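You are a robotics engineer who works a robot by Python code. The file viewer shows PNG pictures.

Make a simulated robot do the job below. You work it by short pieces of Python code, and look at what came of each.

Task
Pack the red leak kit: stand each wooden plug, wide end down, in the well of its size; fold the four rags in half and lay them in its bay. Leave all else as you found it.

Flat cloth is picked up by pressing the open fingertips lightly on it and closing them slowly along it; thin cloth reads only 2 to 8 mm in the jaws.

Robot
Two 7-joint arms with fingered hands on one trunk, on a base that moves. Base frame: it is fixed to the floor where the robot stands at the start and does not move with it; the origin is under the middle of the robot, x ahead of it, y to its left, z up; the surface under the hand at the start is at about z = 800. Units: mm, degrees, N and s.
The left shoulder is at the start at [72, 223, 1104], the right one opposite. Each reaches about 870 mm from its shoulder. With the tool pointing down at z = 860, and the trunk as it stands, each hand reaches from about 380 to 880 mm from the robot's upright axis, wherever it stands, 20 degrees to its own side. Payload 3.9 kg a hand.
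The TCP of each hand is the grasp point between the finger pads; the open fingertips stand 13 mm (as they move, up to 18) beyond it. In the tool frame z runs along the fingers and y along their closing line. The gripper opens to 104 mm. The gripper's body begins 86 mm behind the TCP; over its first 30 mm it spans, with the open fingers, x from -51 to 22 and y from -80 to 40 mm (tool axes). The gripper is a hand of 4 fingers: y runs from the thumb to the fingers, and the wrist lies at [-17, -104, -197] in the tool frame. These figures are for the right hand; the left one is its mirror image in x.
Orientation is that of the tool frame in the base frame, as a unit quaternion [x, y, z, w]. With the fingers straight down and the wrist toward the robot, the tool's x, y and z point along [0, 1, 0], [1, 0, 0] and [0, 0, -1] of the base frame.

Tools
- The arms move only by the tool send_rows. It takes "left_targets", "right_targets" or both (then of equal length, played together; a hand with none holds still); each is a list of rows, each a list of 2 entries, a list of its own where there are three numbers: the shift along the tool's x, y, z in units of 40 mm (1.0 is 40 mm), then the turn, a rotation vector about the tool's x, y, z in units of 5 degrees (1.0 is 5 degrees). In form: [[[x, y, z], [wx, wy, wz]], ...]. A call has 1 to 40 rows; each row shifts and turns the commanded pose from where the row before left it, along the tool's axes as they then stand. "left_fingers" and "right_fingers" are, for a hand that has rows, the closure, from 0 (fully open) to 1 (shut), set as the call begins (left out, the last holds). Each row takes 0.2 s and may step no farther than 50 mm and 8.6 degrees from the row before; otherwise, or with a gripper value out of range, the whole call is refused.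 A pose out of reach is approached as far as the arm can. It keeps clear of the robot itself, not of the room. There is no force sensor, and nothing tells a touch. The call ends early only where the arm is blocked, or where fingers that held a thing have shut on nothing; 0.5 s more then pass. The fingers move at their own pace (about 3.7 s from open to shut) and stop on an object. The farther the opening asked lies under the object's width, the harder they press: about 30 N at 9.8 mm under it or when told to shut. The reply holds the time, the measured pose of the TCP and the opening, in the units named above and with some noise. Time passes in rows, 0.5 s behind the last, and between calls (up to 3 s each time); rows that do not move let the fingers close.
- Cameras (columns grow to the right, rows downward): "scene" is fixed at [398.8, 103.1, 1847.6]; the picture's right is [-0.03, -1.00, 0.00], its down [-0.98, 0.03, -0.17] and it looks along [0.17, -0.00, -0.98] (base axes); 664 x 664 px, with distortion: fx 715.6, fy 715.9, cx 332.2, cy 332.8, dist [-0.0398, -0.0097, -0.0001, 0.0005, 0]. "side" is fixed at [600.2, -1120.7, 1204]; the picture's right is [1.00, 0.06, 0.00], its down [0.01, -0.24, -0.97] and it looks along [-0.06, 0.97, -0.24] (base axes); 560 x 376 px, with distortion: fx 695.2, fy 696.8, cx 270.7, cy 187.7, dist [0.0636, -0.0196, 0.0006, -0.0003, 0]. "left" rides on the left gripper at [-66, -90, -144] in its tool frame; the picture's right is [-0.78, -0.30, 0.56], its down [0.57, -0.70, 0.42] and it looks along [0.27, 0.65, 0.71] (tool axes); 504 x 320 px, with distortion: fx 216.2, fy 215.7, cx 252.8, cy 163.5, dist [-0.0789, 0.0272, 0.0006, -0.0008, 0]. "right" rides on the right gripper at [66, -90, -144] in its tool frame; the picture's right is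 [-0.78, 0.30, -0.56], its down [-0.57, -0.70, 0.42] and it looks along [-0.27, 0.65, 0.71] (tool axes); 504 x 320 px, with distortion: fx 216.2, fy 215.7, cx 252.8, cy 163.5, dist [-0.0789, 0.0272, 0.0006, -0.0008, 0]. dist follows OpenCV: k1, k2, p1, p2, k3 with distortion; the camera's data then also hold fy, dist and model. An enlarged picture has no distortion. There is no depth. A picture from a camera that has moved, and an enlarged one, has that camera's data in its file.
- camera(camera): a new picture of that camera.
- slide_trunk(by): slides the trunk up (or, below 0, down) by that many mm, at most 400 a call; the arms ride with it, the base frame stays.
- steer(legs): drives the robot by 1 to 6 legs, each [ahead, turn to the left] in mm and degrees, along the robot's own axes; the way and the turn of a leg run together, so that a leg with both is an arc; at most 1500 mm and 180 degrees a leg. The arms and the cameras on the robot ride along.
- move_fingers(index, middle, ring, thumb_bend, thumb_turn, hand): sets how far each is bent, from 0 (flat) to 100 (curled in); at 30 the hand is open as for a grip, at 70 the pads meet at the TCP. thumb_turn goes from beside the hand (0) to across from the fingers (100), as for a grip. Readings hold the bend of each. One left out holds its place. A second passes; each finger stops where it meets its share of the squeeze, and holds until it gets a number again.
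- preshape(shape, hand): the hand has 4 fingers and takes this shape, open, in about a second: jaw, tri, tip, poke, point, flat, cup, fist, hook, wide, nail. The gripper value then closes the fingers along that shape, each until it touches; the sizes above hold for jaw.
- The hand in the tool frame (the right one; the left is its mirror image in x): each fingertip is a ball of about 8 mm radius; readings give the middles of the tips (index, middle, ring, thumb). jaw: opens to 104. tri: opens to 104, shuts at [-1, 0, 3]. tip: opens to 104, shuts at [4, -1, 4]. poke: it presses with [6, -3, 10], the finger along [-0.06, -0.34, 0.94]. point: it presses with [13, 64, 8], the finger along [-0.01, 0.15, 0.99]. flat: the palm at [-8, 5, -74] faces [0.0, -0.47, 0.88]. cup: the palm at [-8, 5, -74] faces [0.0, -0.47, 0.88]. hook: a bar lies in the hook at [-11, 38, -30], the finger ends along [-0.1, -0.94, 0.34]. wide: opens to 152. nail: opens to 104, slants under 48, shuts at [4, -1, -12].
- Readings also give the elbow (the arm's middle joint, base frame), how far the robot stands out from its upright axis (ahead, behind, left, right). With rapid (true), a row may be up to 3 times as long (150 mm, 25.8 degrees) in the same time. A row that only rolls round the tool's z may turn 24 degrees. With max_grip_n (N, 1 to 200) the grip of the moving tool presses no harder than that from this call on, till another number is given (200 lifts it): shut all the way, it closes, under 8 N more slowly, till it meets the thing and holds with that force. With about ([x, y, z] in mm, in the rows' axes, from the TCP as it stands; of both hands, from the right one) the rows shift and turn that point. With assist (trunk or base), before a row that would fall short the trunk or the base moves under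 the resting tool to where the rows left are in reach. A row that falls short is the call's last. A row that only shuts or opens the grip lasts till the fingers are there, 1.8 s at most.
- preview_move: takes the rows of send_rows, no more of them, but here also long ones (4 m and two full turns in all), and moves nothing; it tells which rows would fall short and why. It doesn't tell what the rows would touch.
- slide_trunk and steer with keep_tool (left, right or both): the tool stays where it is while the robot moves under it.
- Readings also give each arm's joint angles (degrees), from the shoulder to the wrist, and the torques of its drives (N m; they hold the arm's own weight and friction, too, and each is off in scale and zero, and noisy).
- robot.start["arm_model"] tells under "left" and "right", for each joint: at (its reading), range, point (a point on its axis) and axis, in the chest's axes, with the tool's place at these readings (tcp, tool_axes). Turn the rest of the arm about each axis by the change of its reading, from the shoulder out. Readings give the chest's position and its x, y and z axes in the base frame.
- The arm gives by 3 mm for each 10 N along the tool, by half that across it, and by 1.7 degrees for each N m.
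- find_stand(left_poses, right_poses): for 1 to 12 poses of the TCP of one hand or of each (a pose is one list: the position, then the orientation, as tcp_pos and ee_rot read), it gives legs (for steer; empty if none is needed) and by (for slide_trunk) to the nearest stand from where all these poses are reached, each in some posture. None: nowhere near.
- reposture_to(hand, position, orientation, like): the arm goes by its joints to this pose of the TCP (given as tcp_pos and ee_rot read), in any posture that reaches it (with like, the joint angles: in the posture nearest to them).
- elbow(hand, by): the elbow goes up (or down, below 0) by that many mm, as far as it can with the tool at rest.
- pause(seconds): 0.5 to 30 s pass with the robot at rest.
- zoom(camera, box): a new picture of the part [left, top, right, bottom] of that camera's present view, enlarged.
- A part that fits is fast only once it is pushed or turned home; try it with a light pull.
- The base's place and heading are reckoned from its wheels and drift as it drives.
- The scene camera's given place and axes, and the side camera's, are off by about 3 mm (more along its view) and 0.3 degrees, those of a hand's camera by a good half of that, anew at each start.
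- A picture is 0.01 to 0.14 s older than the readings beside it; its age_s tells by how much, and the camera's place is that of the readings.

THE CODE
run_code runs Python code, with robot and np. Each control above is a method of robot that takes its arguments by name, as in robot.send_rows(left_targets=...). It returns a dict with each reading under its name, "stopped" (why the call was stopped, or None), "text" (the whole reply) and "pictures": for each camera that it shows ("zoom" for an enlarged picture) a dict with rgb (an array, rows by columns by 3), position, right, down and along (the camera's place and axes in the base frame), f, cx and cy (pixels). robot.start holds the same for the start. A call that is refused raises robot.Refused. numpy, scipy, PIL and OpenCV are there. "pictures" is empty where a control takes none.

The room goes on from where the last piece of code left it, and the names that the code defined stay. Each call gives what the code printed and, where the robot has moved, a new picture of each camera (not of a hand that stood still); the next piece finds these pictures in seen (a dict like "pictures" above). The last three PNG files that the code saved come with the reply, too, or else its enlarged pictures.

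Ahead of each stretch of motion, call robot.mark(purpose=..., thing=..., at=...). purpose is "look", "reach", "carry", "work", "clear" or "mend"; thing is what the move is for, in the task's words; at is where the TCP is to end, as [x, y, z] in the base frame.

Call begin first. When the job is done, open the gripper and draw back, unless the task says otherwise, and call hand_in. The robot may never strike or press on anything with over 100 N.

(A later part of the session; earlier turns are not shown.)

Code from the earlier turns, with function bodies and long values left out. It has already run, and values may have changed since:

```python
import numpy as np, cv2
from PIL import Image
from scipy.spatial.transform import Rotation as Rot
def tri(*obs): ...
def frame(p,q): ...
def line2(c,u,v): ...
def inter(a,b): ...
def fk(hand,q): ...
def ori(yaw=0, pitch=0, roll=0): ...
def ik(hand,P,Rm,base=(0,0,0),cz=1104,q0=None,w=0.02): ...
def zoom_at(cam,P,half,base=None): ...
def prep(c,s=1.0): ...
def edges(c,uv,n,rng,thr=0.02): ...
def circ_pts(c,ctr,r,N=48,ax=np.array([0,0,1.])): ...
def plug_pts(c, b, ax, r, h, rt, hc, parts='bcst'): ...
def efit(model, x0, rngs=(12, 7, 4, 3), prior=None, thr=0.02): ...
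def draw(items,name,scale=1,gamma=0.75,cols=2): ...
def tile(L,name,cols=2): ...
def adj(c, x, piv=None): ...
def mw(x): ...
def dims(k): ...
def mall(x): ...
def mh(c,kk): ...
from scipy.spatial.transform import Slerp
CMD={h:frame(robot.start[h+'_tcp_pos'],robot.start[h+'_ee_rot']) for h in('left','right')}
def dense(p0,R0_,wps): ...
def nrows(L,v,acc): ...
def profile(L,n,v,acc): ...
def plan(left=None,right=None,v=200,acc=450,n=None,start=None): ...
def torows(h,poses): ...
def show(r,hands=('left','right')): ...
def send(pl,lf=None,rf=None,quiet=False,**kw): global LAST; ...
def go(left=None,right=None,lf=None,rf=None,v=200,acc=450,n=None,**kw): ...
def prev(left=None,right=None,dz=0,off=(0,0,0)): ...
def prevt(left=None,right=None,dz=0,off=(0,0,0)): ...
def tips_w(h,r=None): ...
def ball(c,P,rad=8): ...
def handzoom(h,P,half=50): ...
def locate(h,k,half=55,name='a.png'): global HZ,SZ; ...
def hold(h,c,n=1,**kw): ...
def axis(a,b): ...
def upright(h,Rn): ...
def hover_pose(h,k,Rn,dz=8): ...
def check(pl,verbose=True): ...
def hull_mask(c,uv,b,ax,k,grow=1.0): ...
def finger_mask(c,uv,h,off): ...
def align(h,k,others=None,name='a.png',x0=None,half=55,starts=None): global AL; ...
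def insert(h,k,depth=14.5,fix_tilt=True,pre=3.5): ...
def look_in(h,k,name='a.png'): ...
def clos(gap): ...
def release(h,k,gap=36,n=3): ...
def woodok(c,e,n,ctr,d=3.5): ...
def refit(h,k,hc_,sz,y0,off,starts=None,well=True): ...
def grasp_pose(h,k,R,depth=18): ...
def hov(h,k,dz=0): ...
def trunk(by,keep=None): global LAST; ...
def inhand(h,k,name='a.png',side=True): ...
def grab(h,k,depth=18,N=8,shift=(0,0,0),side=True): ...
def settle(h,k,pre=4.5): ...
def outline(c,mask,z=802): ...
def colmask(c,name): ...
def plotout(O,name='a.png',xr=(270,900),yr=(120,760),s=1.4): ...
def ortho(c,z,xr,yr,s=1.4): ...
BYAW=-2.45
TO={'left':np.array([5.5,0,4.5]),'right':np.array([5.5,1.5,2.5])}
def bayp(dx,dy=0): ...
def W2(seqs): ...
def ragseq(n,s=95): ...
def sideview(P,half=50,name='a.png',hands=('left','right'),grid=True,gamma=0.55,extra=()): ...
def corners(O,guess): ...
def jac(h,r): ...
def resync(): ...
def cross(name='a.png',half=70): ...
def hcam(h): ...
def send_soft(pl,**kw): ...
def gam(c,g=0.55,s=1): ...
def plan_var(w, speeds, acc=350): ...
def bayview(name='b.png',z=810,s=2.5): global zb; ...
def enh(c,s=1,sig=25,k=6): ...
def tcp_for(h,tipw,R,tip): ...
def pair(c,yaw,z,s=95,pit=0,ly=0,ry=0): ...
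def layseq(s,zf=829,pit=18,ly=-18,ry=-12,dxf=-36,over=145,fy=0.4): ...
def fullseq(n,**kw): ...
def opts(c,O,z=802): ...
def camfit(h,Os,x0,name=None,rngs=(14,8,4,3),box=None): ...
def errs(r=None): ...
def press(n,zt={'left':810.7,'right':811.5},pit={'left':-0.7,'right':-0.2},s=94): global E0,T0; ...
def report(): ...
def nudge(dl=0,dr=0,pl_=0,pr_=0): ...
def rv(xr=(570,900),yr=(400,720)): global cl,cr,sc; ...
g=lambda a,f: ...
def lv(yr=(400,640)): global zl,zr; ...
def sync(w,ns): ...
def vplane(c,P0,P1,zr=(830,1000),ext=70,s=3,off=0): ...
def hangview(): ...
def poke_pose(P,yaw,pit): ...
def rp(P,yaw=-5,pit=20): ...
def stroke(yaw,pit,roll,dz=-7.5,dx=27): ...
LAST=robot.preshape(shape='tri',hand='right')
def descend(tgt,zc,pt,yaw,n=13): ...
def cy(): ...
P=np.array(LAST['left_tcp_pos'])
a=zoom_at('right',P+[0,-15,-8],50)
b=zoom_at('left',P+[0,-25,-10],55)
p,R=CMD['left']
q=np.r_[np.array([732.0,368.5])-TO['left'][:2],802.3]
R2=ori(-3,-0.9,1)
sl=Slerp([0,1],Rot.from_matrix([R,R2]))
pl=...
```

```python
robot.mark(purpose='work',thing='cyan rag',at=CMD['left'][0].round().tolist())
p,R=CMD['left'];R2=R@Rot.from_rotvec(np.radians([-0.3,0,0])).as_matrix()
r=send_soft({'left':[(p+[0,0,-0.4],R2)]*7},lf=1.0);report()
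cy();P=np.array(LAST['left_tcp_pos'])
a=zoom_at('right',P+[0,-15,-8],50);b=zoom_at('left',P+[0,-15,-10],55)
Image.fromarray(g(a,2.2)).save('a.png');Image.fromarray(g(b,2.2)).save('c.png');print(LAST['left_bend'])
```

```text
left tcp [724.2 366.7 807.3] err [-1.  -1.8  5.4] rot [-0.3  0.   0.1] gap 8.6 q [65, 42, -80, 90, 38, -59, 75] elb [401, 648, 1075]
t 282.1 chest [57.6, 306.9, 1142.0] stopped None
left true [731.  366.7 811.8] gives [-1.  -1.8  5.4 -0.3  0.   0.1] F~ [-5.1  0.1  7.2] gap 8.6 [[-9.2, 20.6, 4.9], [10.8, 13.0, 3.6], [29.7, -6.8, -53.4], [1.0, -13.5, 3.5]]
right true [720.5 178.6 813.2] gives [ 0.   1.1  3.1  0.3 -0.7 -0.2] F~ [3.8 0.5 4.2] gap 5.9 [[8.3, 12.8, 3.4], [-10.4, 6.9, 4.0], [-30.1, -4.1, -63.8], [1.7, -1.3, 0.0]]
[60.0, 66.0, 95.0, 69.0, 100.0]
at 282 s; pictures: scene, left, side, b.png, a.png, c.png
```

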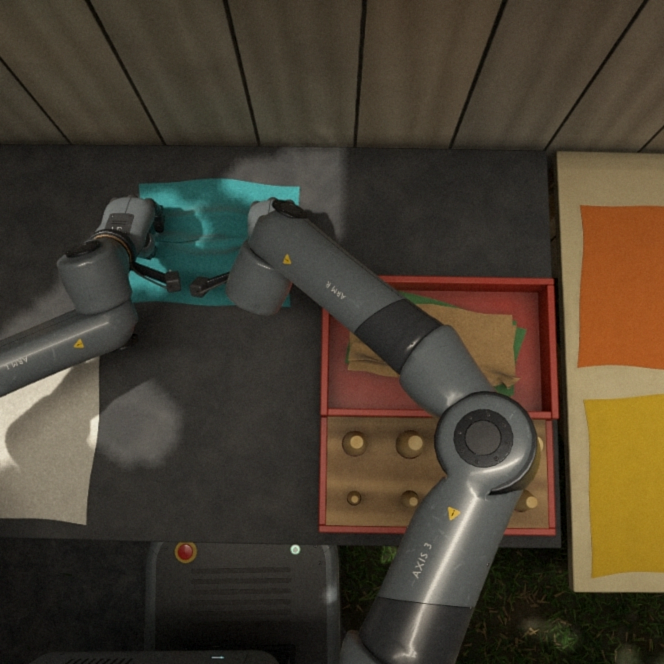

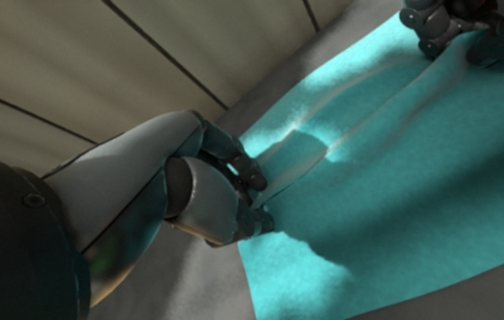

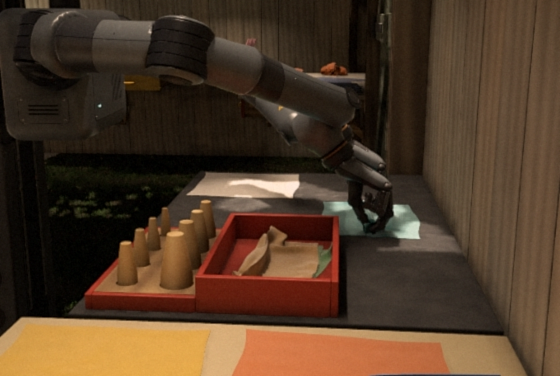

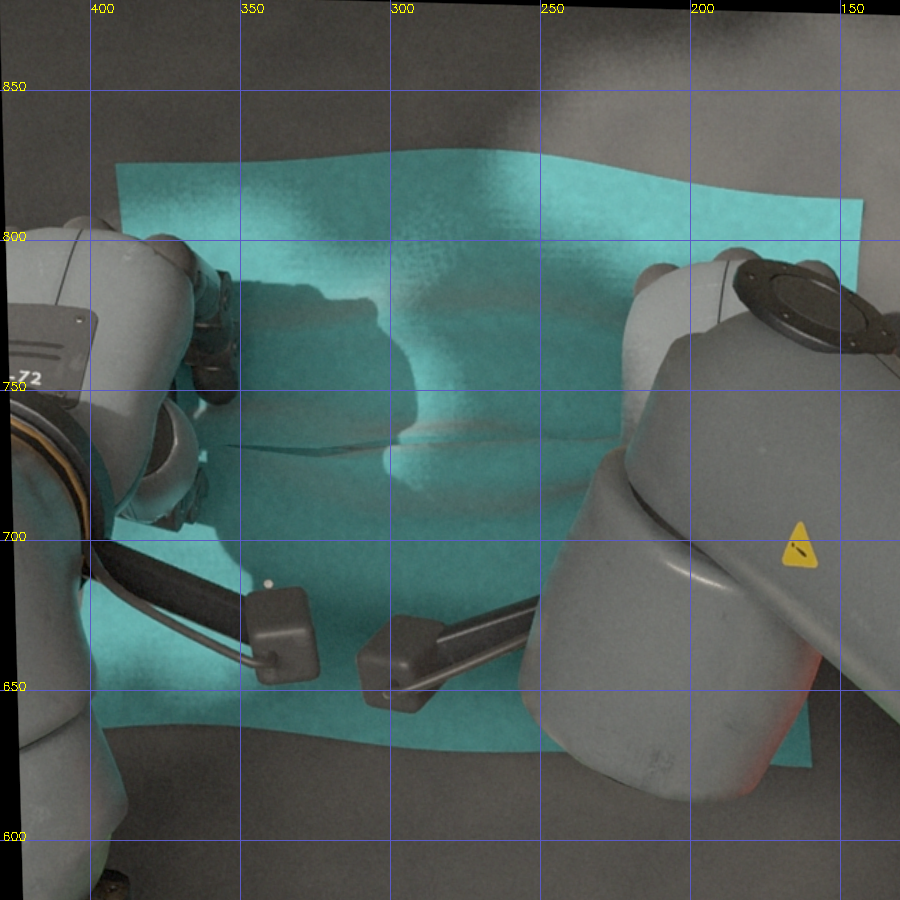

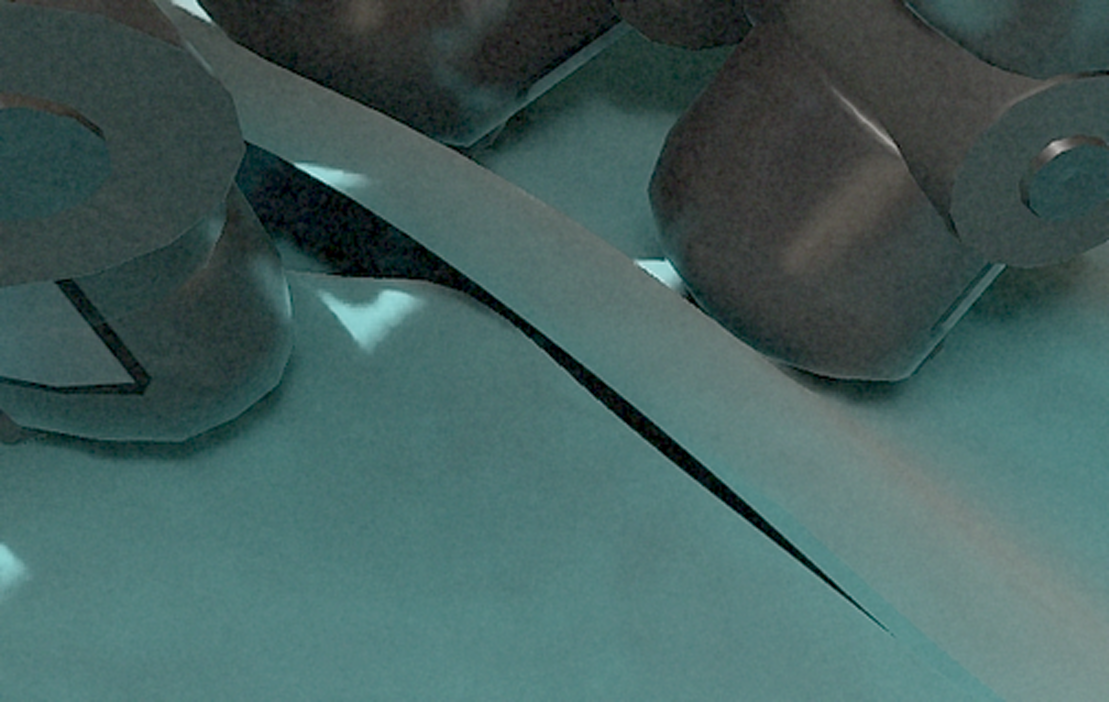

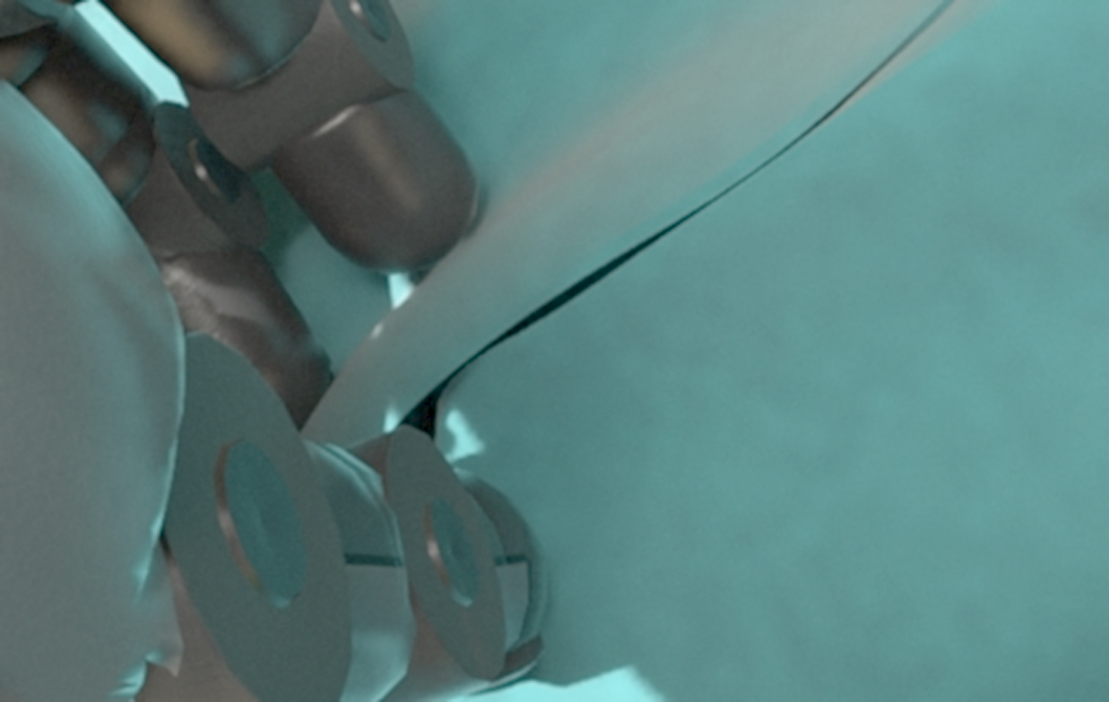

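```python
p,R=CMD['left']
r=send_soft({'left':[(p+[0,0,dz],R) for dz in(1.5,2.5,2.5,2.5,2.5)]},lf=1.0,max_grip_n=24);report()
P=np.array(LAST['left_tcp_pos'])
a=zoom_at('right',P+[0,-15,-8],50);b=zoom_at('left',P+[0,-15,-10],55)
Image.fromarray(g(a,2.2)).save('a.png');Image.fromarray(g(b,2.2)).save('c.png');print(LAST['left_bend'])
```

```text
left tcp [724.9 367.5 806.2] err [-0.3 -1.   1.8] rot [-0.  -0.2  0.1] gap 2.3 q [65, 42, -80, 90, 38, -60, 75] elb [401, 648, 1074]
t 283.6 chest [58.8, 306.9, 1142.1] stopped None
left true [731.7 367.5 810.7] gives [-0.3 -1.   1.8 -0.  -0.2  0.1] F~ [ 5.1 -1.7 -0.2] gap 2.3 [[-8.2, 14.8, 3.3], [10.8, 11.3, 2.6], [30.5, -6.0, -63.2], [-0.1, 0.4, 2.4]]
right true [720.7 178.6 813.2] gives [ 0.2  1.1  3.1  0.3 -0.6 -0.2] F~ [2.4 0.9 5. ] gap 5.4 [[8.3, 12.8, 3.4], [-10.4, 6.9, 4.0], [-30.1, -4.1, -63.8], [1.7, -1.3, 0.0]]
[65.0, 68.0, 100.0, 70.0, 100.0]
at 284 s; pictures: scene, left, side, a.png, c.png
```

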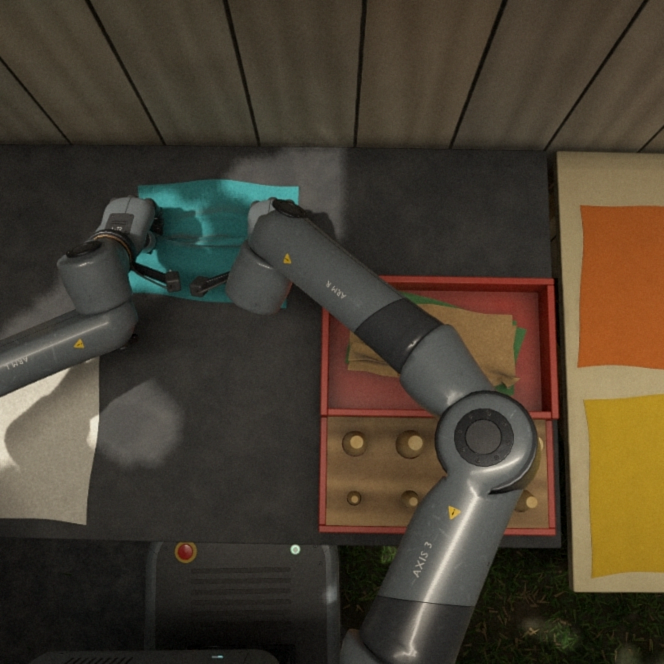

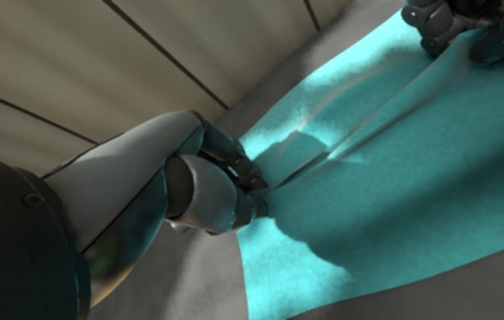

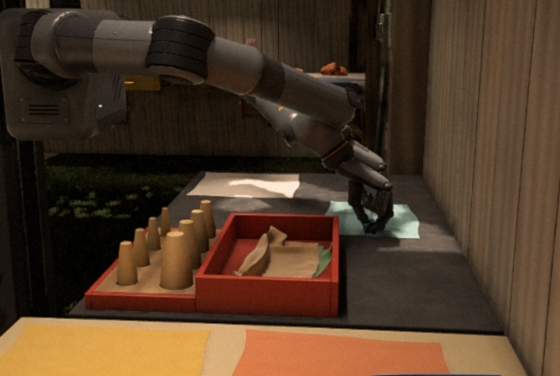

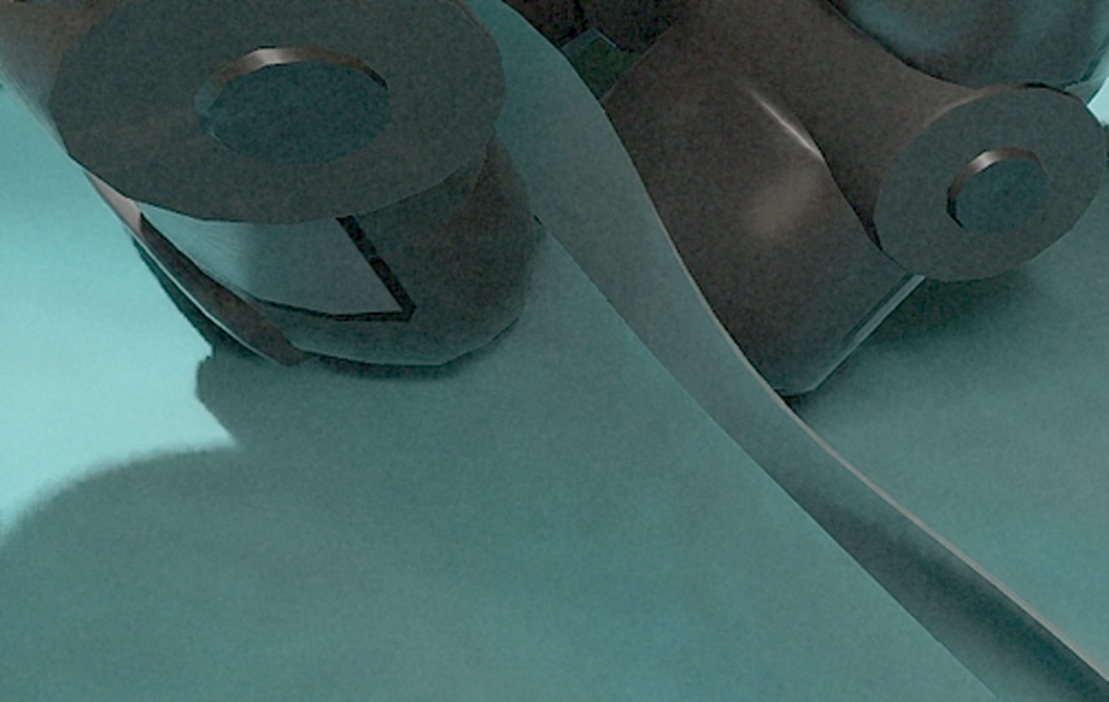

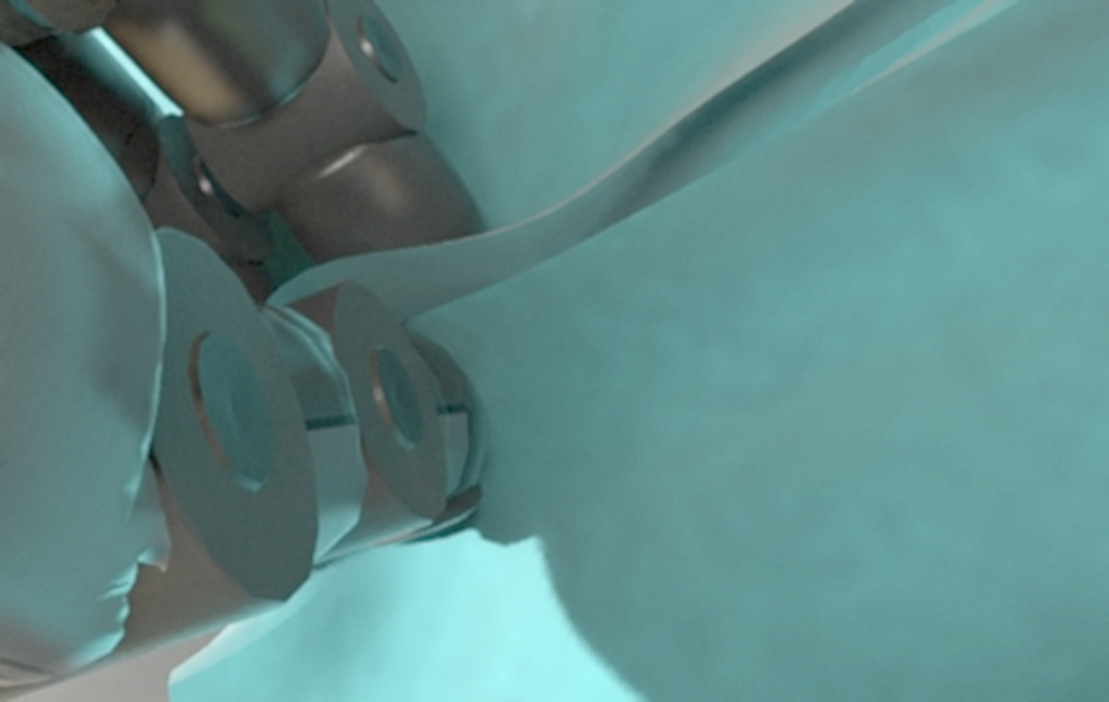

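```python
w={'left':[(CMD['left'][0]+[-2,0,44],ori(-3,0,0),0)],'right':[(CMD['right'][0]+[2,0,44],ori(-2,0,-2),0)]}
robot.mark(purpose='carry',thing='cyan rag',at=w['right'][0][0].round().tolist())
r=send_soft(plan(w['left'],w['right'],v=55,acc=150));report()
P=np.array(LAST['left_tcp_pos'])
a=zoom_at('right',P+[0,-15,-25],80);b=zoom_at('left',P+[0,-15,-25],85)
Image.fromarray(g(a,2.2)).save('a.png');Image.fromarray(g(b,2.2)).save('c.png');cy()
```

```text
left tcp [723.3 367.6 848.7] err [ 0.1 -0.9  0.3] rot [-0.1  0.1  0.1] gap 2.0 q [66, 46, -77, 95, 41, -63, 74] elb [400, 660, 1091]
right tcp [714.5 173.7 848.8] err [-0.7  0.4 -0.3] rot [-0.   0.2  0.1] gap 4.7 q [82, 54, -88, 83, -118, 53, -119] elb [393, -67, 1171]
t 286.3 chest [59.9, 306.6, 1141.9] stopped None
left true [730.1 367.6 853.2] gives [ 0.1 -0.9  0.3 -0.1  0.1  0.1] F~ [ 2.4 -2.1 -1.8] gap 2.0 [[-8.2, 14.8, 3.3], [10.8, 11.3, 2.6], [30.2, -4.8, -64.1], [-0.1, 0.4, 2.4]]
right true [721.8 177.9 853.8] gives [-0.7  0.4 -0.3 -0.   0.2  0.1] F~ [ 1.1  1.6 -1.3] gap 4.7 [[7.9, 12.9, 4.2], [-10.4, 6.9, 4.0], [-30.7, -4.0, -65.1], [1.7, -2.4, 0.2]]
at 288 s; pictures: scene, right, left, side, a.png, c.png, b.png
```

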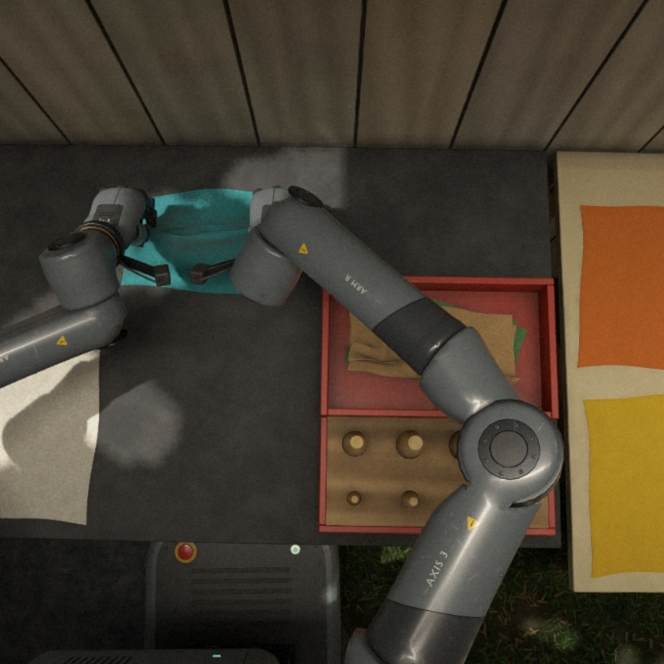

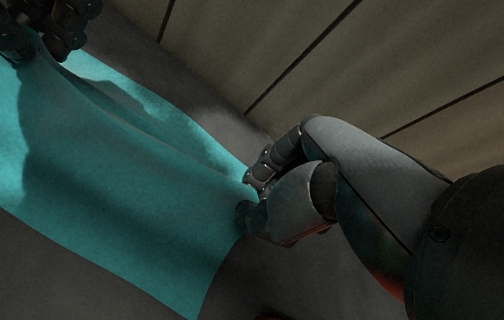

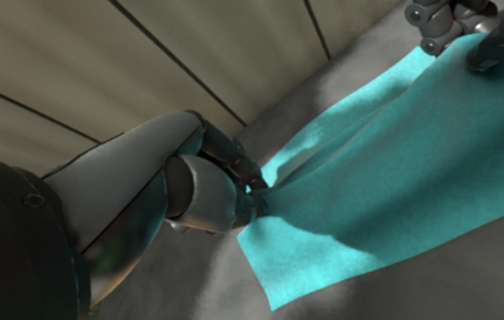

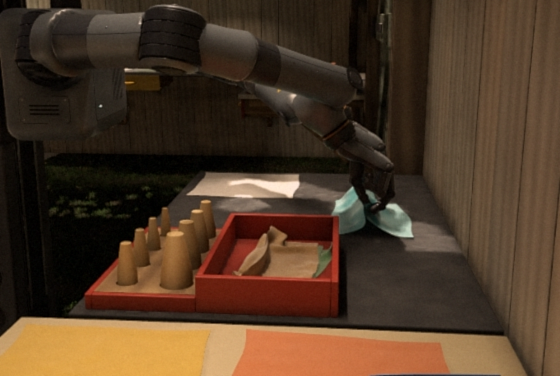

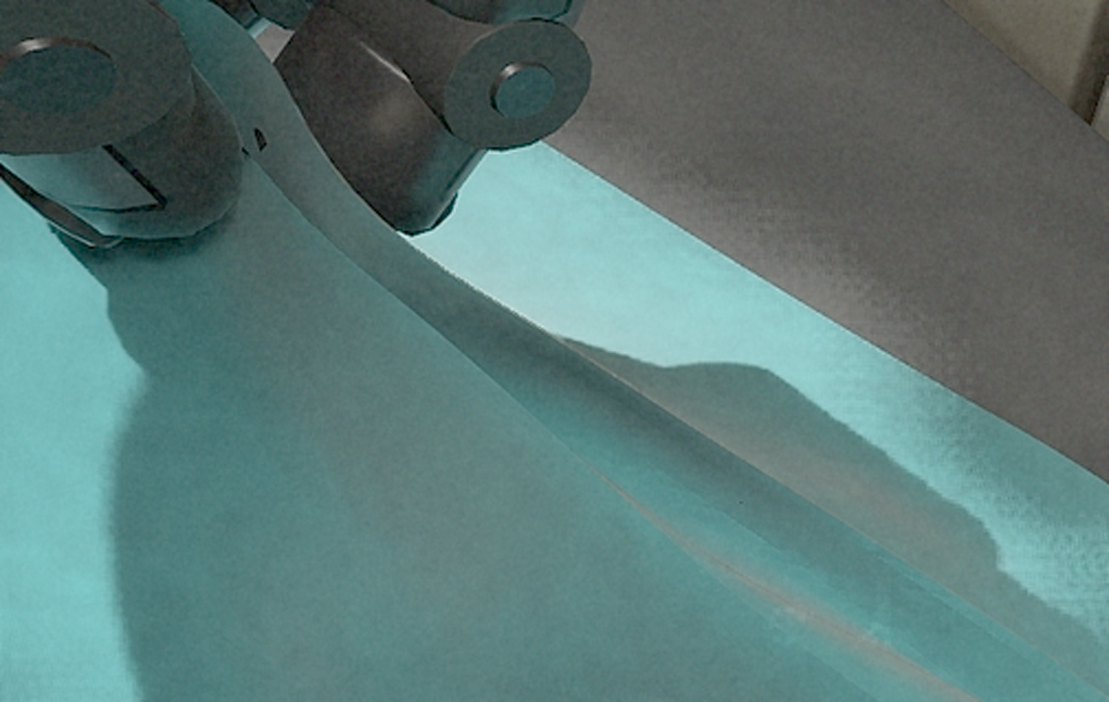

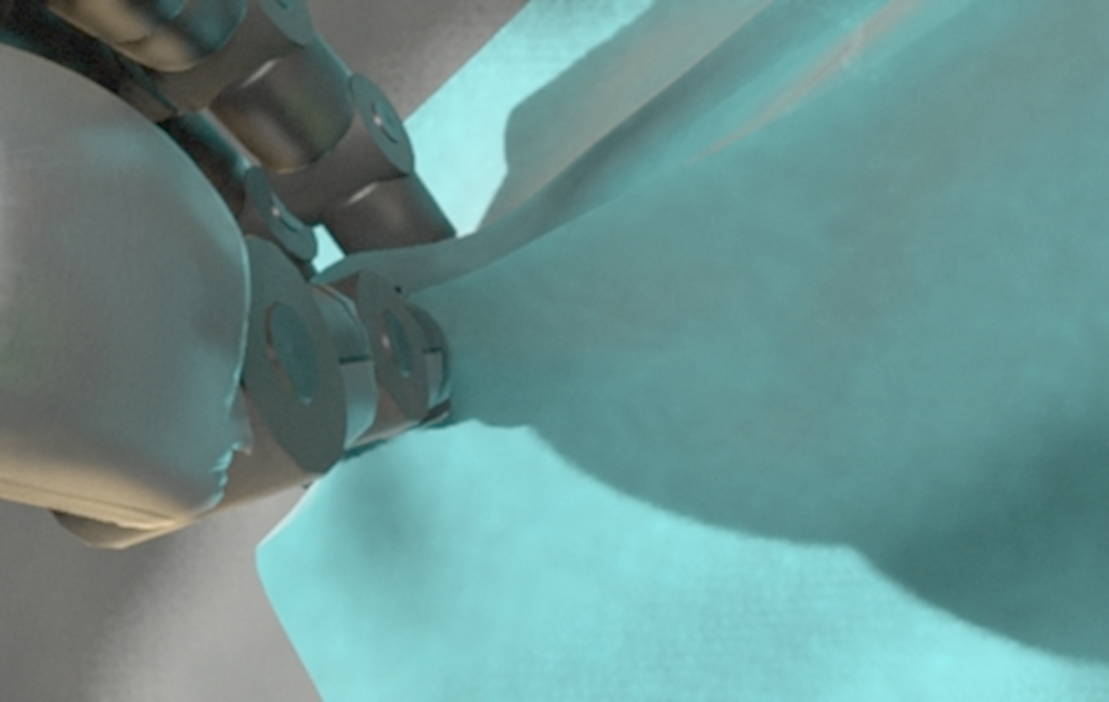

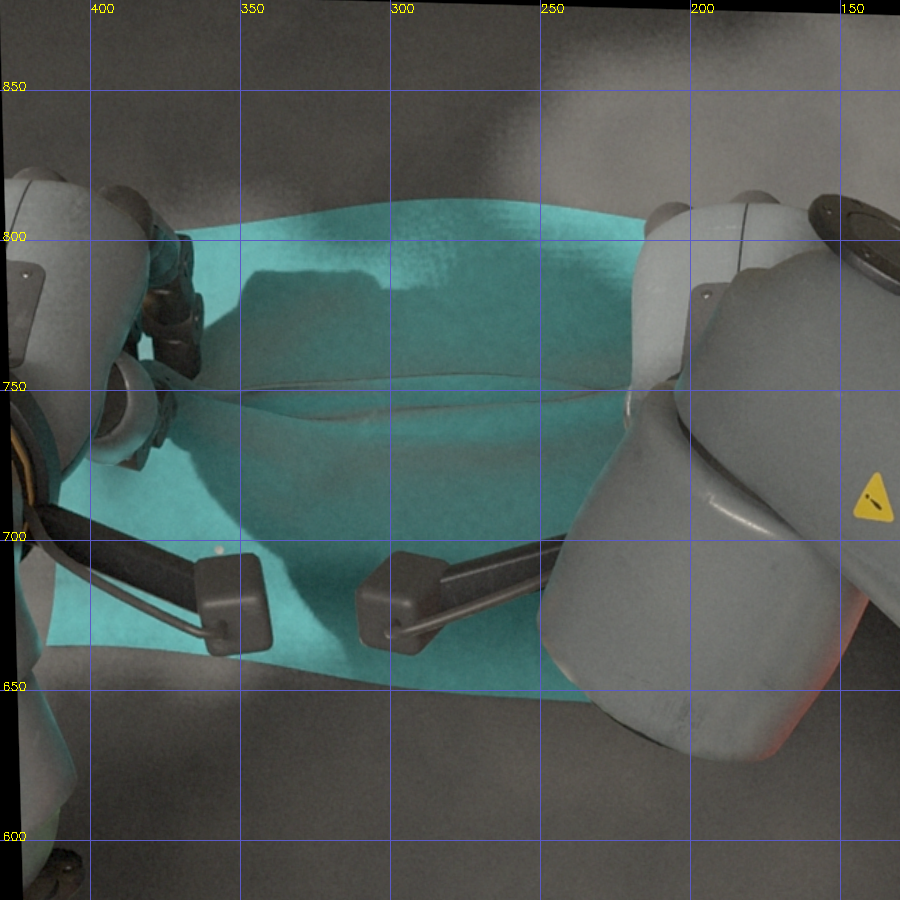

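```python
o=dict(s=95)
w=W2([((725,272),-2.5,915,35,o),((700,200),BYAW,982,0,dict(s=95,pit=8,ly=-8,ry=-5))])
pl=plan_var(w,[110,140]);print(len(pl['left']),check(pl))
robot.mark(purpose='carry',thing='cyan rag',at=w['right'][-1][0].round().tolist())
r=send_soft(pl);report();hangview()
c=sideview([700,130,925],85,'a.png',hands=())
```

```text
8 True
left tcp [697.2 295.  977.9] err [-0.1  0.1  0.4] rot [-0.1  0.   0.1] gap 2.0 q [76, 46, -73, 106, 42, -70, 74] elb [414, 649, 1139]
right tcp [688.4 101.9 976.1] err [-0.2  1.  -0.9] rot [0.2 0.2 0.1] gap 3.1 q [88, 76, -84, 102, -116, 57, -116] elb [320, -136, 1229]
t 289.6 chest [60.0, 307.0, 1143.4] stopped None
left true [704.  295.  982.4] gives [-0.1  0.1  0.4 -0.1  0.   0.1] F~ [-2.8  0.   0.5] gap 2.0 [[-7.8, 15.7, 2.5], [11.1, 10.4, 2.7], [30.2, -4.8, -64.1], [-1.1, -0.1, 1.6]]
right true [695.7 106.1 981.1] gives [-0.2  1.  -0.9  0.2  0.2  0.1] F~ [-5.3 -0.   4.6] gap 3.1 [[7.7, 11.6, 2.7], [-11.5, 7.1, 4.8], [-30.2, -4.1, -64.1], [2.4, -2.4, 1.9]]
at 291 s; pictures: scene, right, left, side, c.png, b.png, a.png
```

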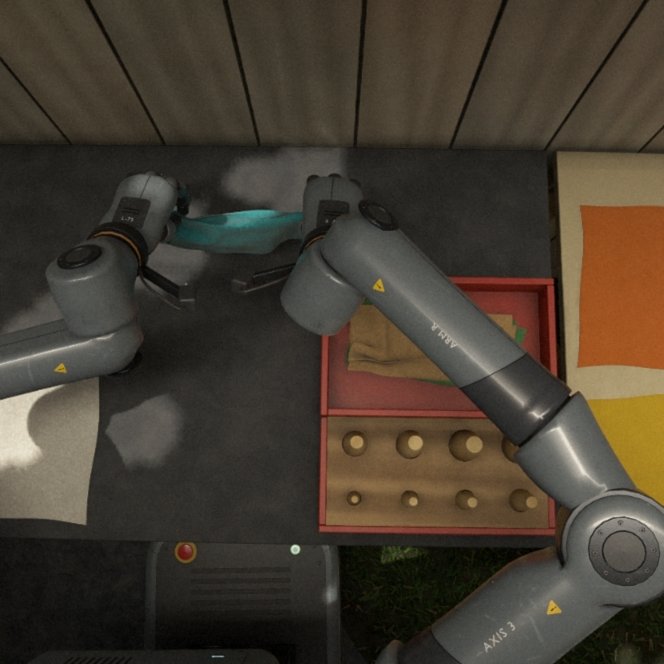

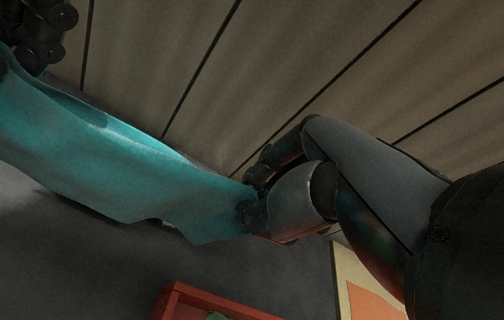

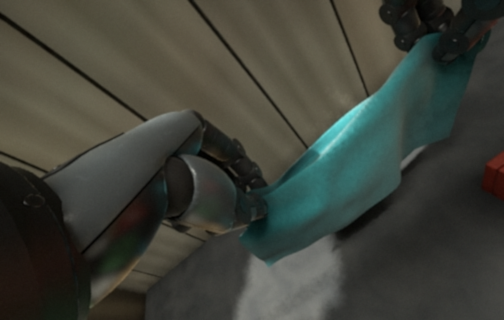

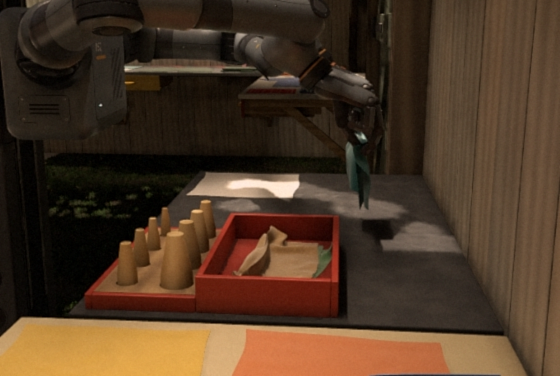

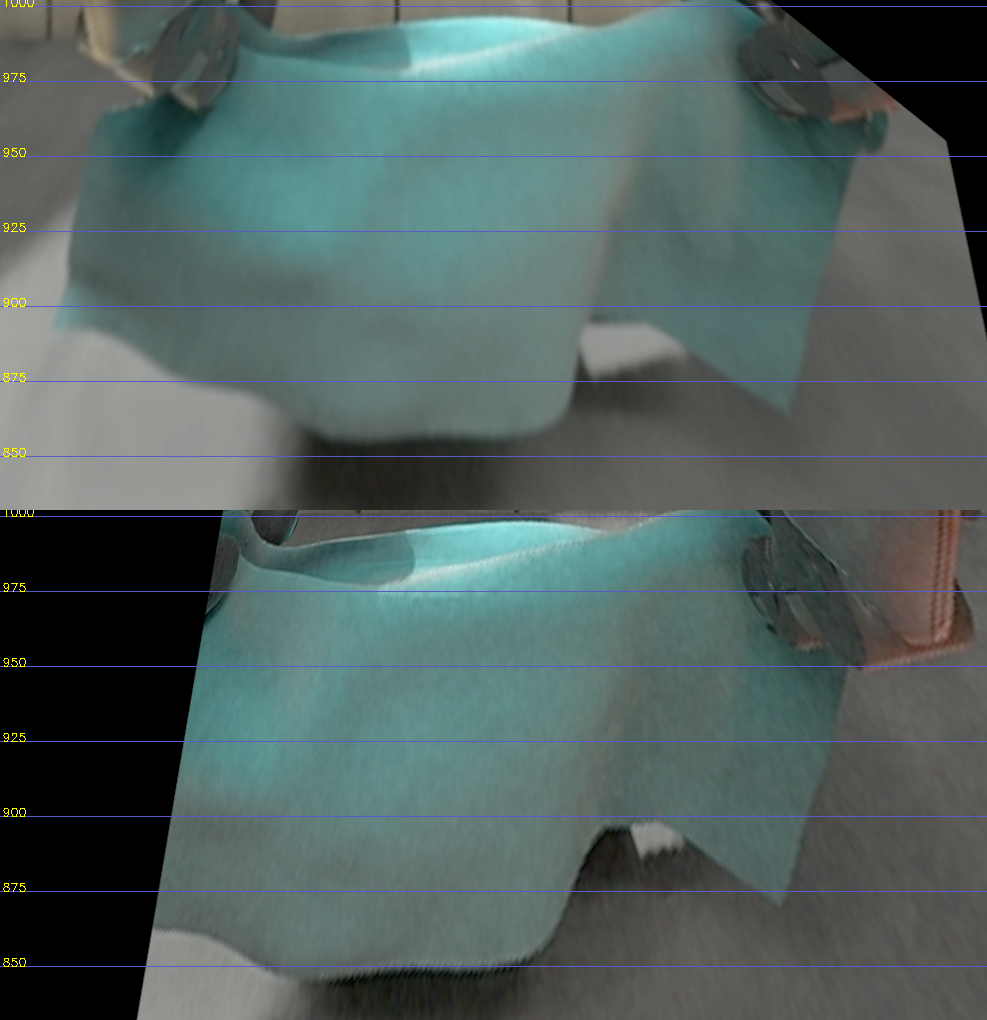

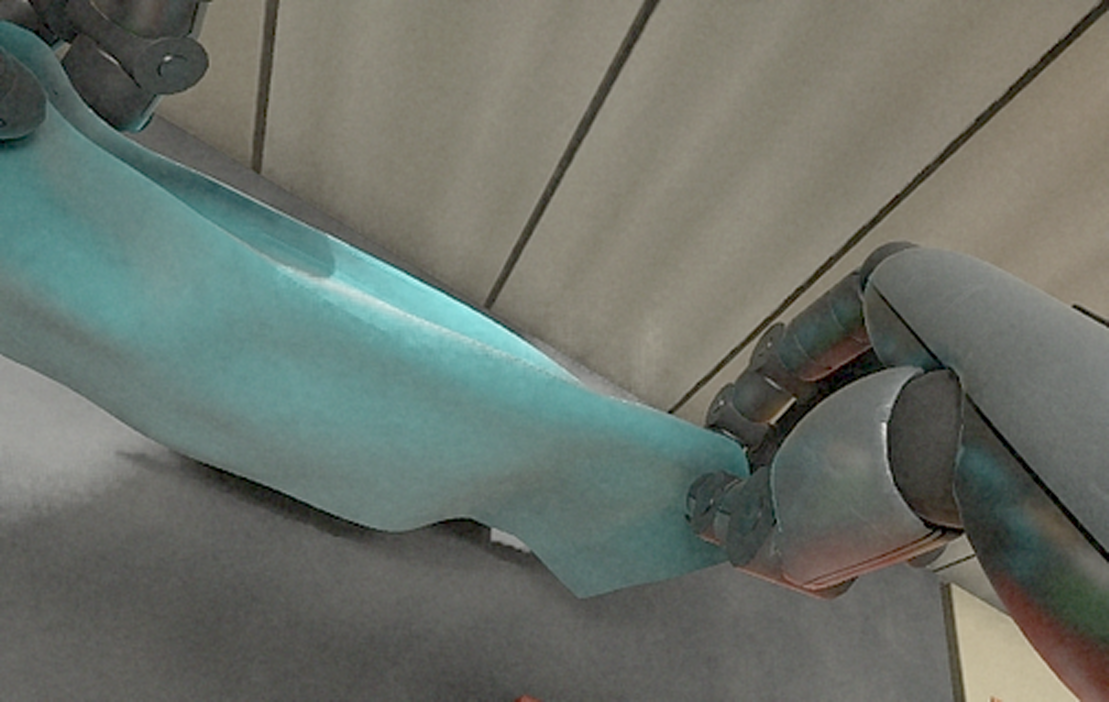

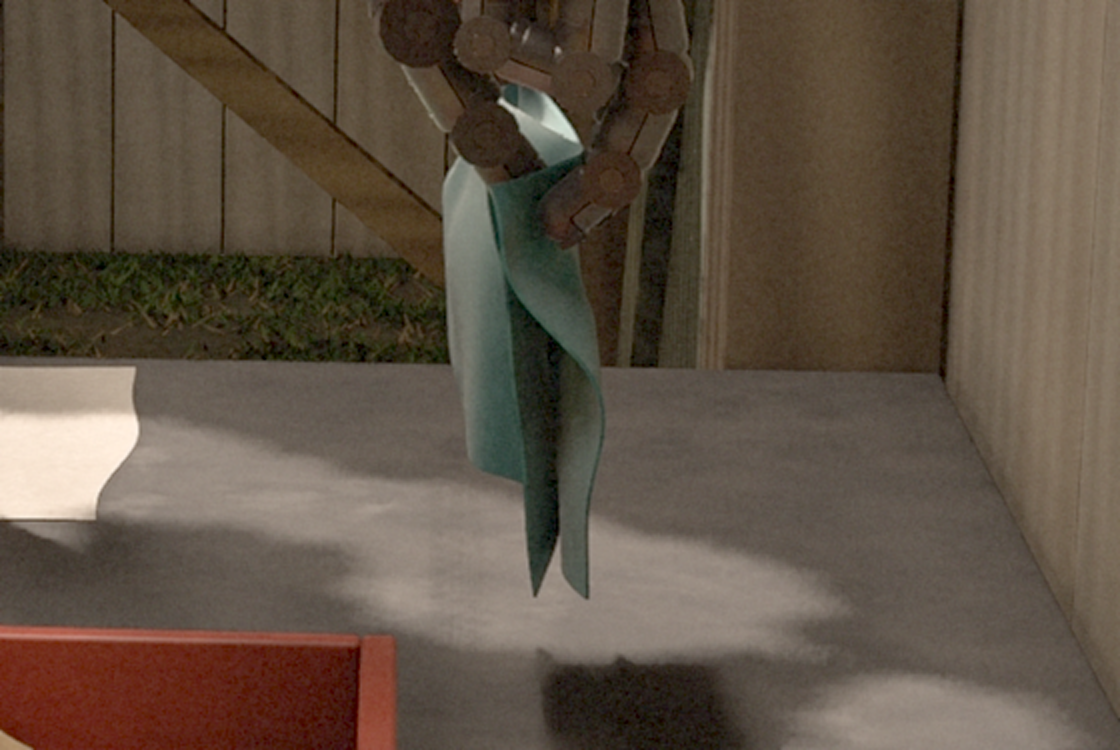

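```python
def layseq2(s,zf=834,pit=18,ly=-18,ry=-12,dxf=-26,over=142,fy=0.4,dy=0):
    o=lambda f:dict(s=s,pit=max(pit*f,2),ly=ly*max(f,fy),ry=ry*max(f,fy))
    return [(bayp(over,dy),BYAW,982,45,o(1)),(bayp(over-5,dy),BYAW,928,25,o(1)),(bayp(92,dy),BYAW,900,25,o(0.8)),(bayp(45,dy),BYAW,886,25,o(0.5)),(bayp(dxf+19,dy),BYAW,877,15,o(0.25)),(bayp(dxf+4,dy),BYAW,858,10,o(0.1)),(bayp(dxf,dy),BYAW,zf,0,o(0))]
w=W2(layseq2(96.5));pl=plan_var(w,[170,110,100,100,80,60,55]);print(len(pl['left']),check(pl))
robot.mark(purpose='carry',thing='cyan rag',at=w['right'][-1][0].round().tolist())
r=send_soft(pl);report()
bayview('b.png',s=3.5);c=sideview([560,-20,835],90,'c.png',hands=())
```

```text
25 True
left tcp [521.9  43.5 831.1] err [-1.2 -2.3  1.6] rot [-0.2 -0.1 -0.2] gap 1.8 q [74, -1, -86, 83, 32, -83, 97] elb [406, 429, 1054]
right tcp [ 513.2 -151.   829. ] err [-1.2  0.2  0. ] rot [-0.  -0.1  0. ] gap 1.2 q [63, 114, -98, 109, -101, 16, -151] elb [137, -192, 1237]
t 296.0 chest [59.5, 306.7, 1141.8] stopped None
left true [528.7  43.5 835.6] gives [-1.2 -2.3  1.6 -0.2 -0.1 -0.2] F~ [ 4.7 -1.4  4.9] gap 1.8 [[-7.8, 15.7, 2.5], [11.1, 10.4, 2.7], [30.2, -4.8, -64.1], [-1.1, -0.1, 1.6]]
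right true [ 520.5 -146.8  834. ] gives [-1.2  0.2  0.  -0.  -0.1  0. ] F~ [9.  8.2 5.7] gap 1.2 [[8.2, 11.9, 4.3], [-10.7, 5.2, 5.1], [-30.2, -4.1, -64.1], [2.4, -2.4, 1.9]]
at 296 s; pictures: scene, right, left, side, b.png, c.png
```

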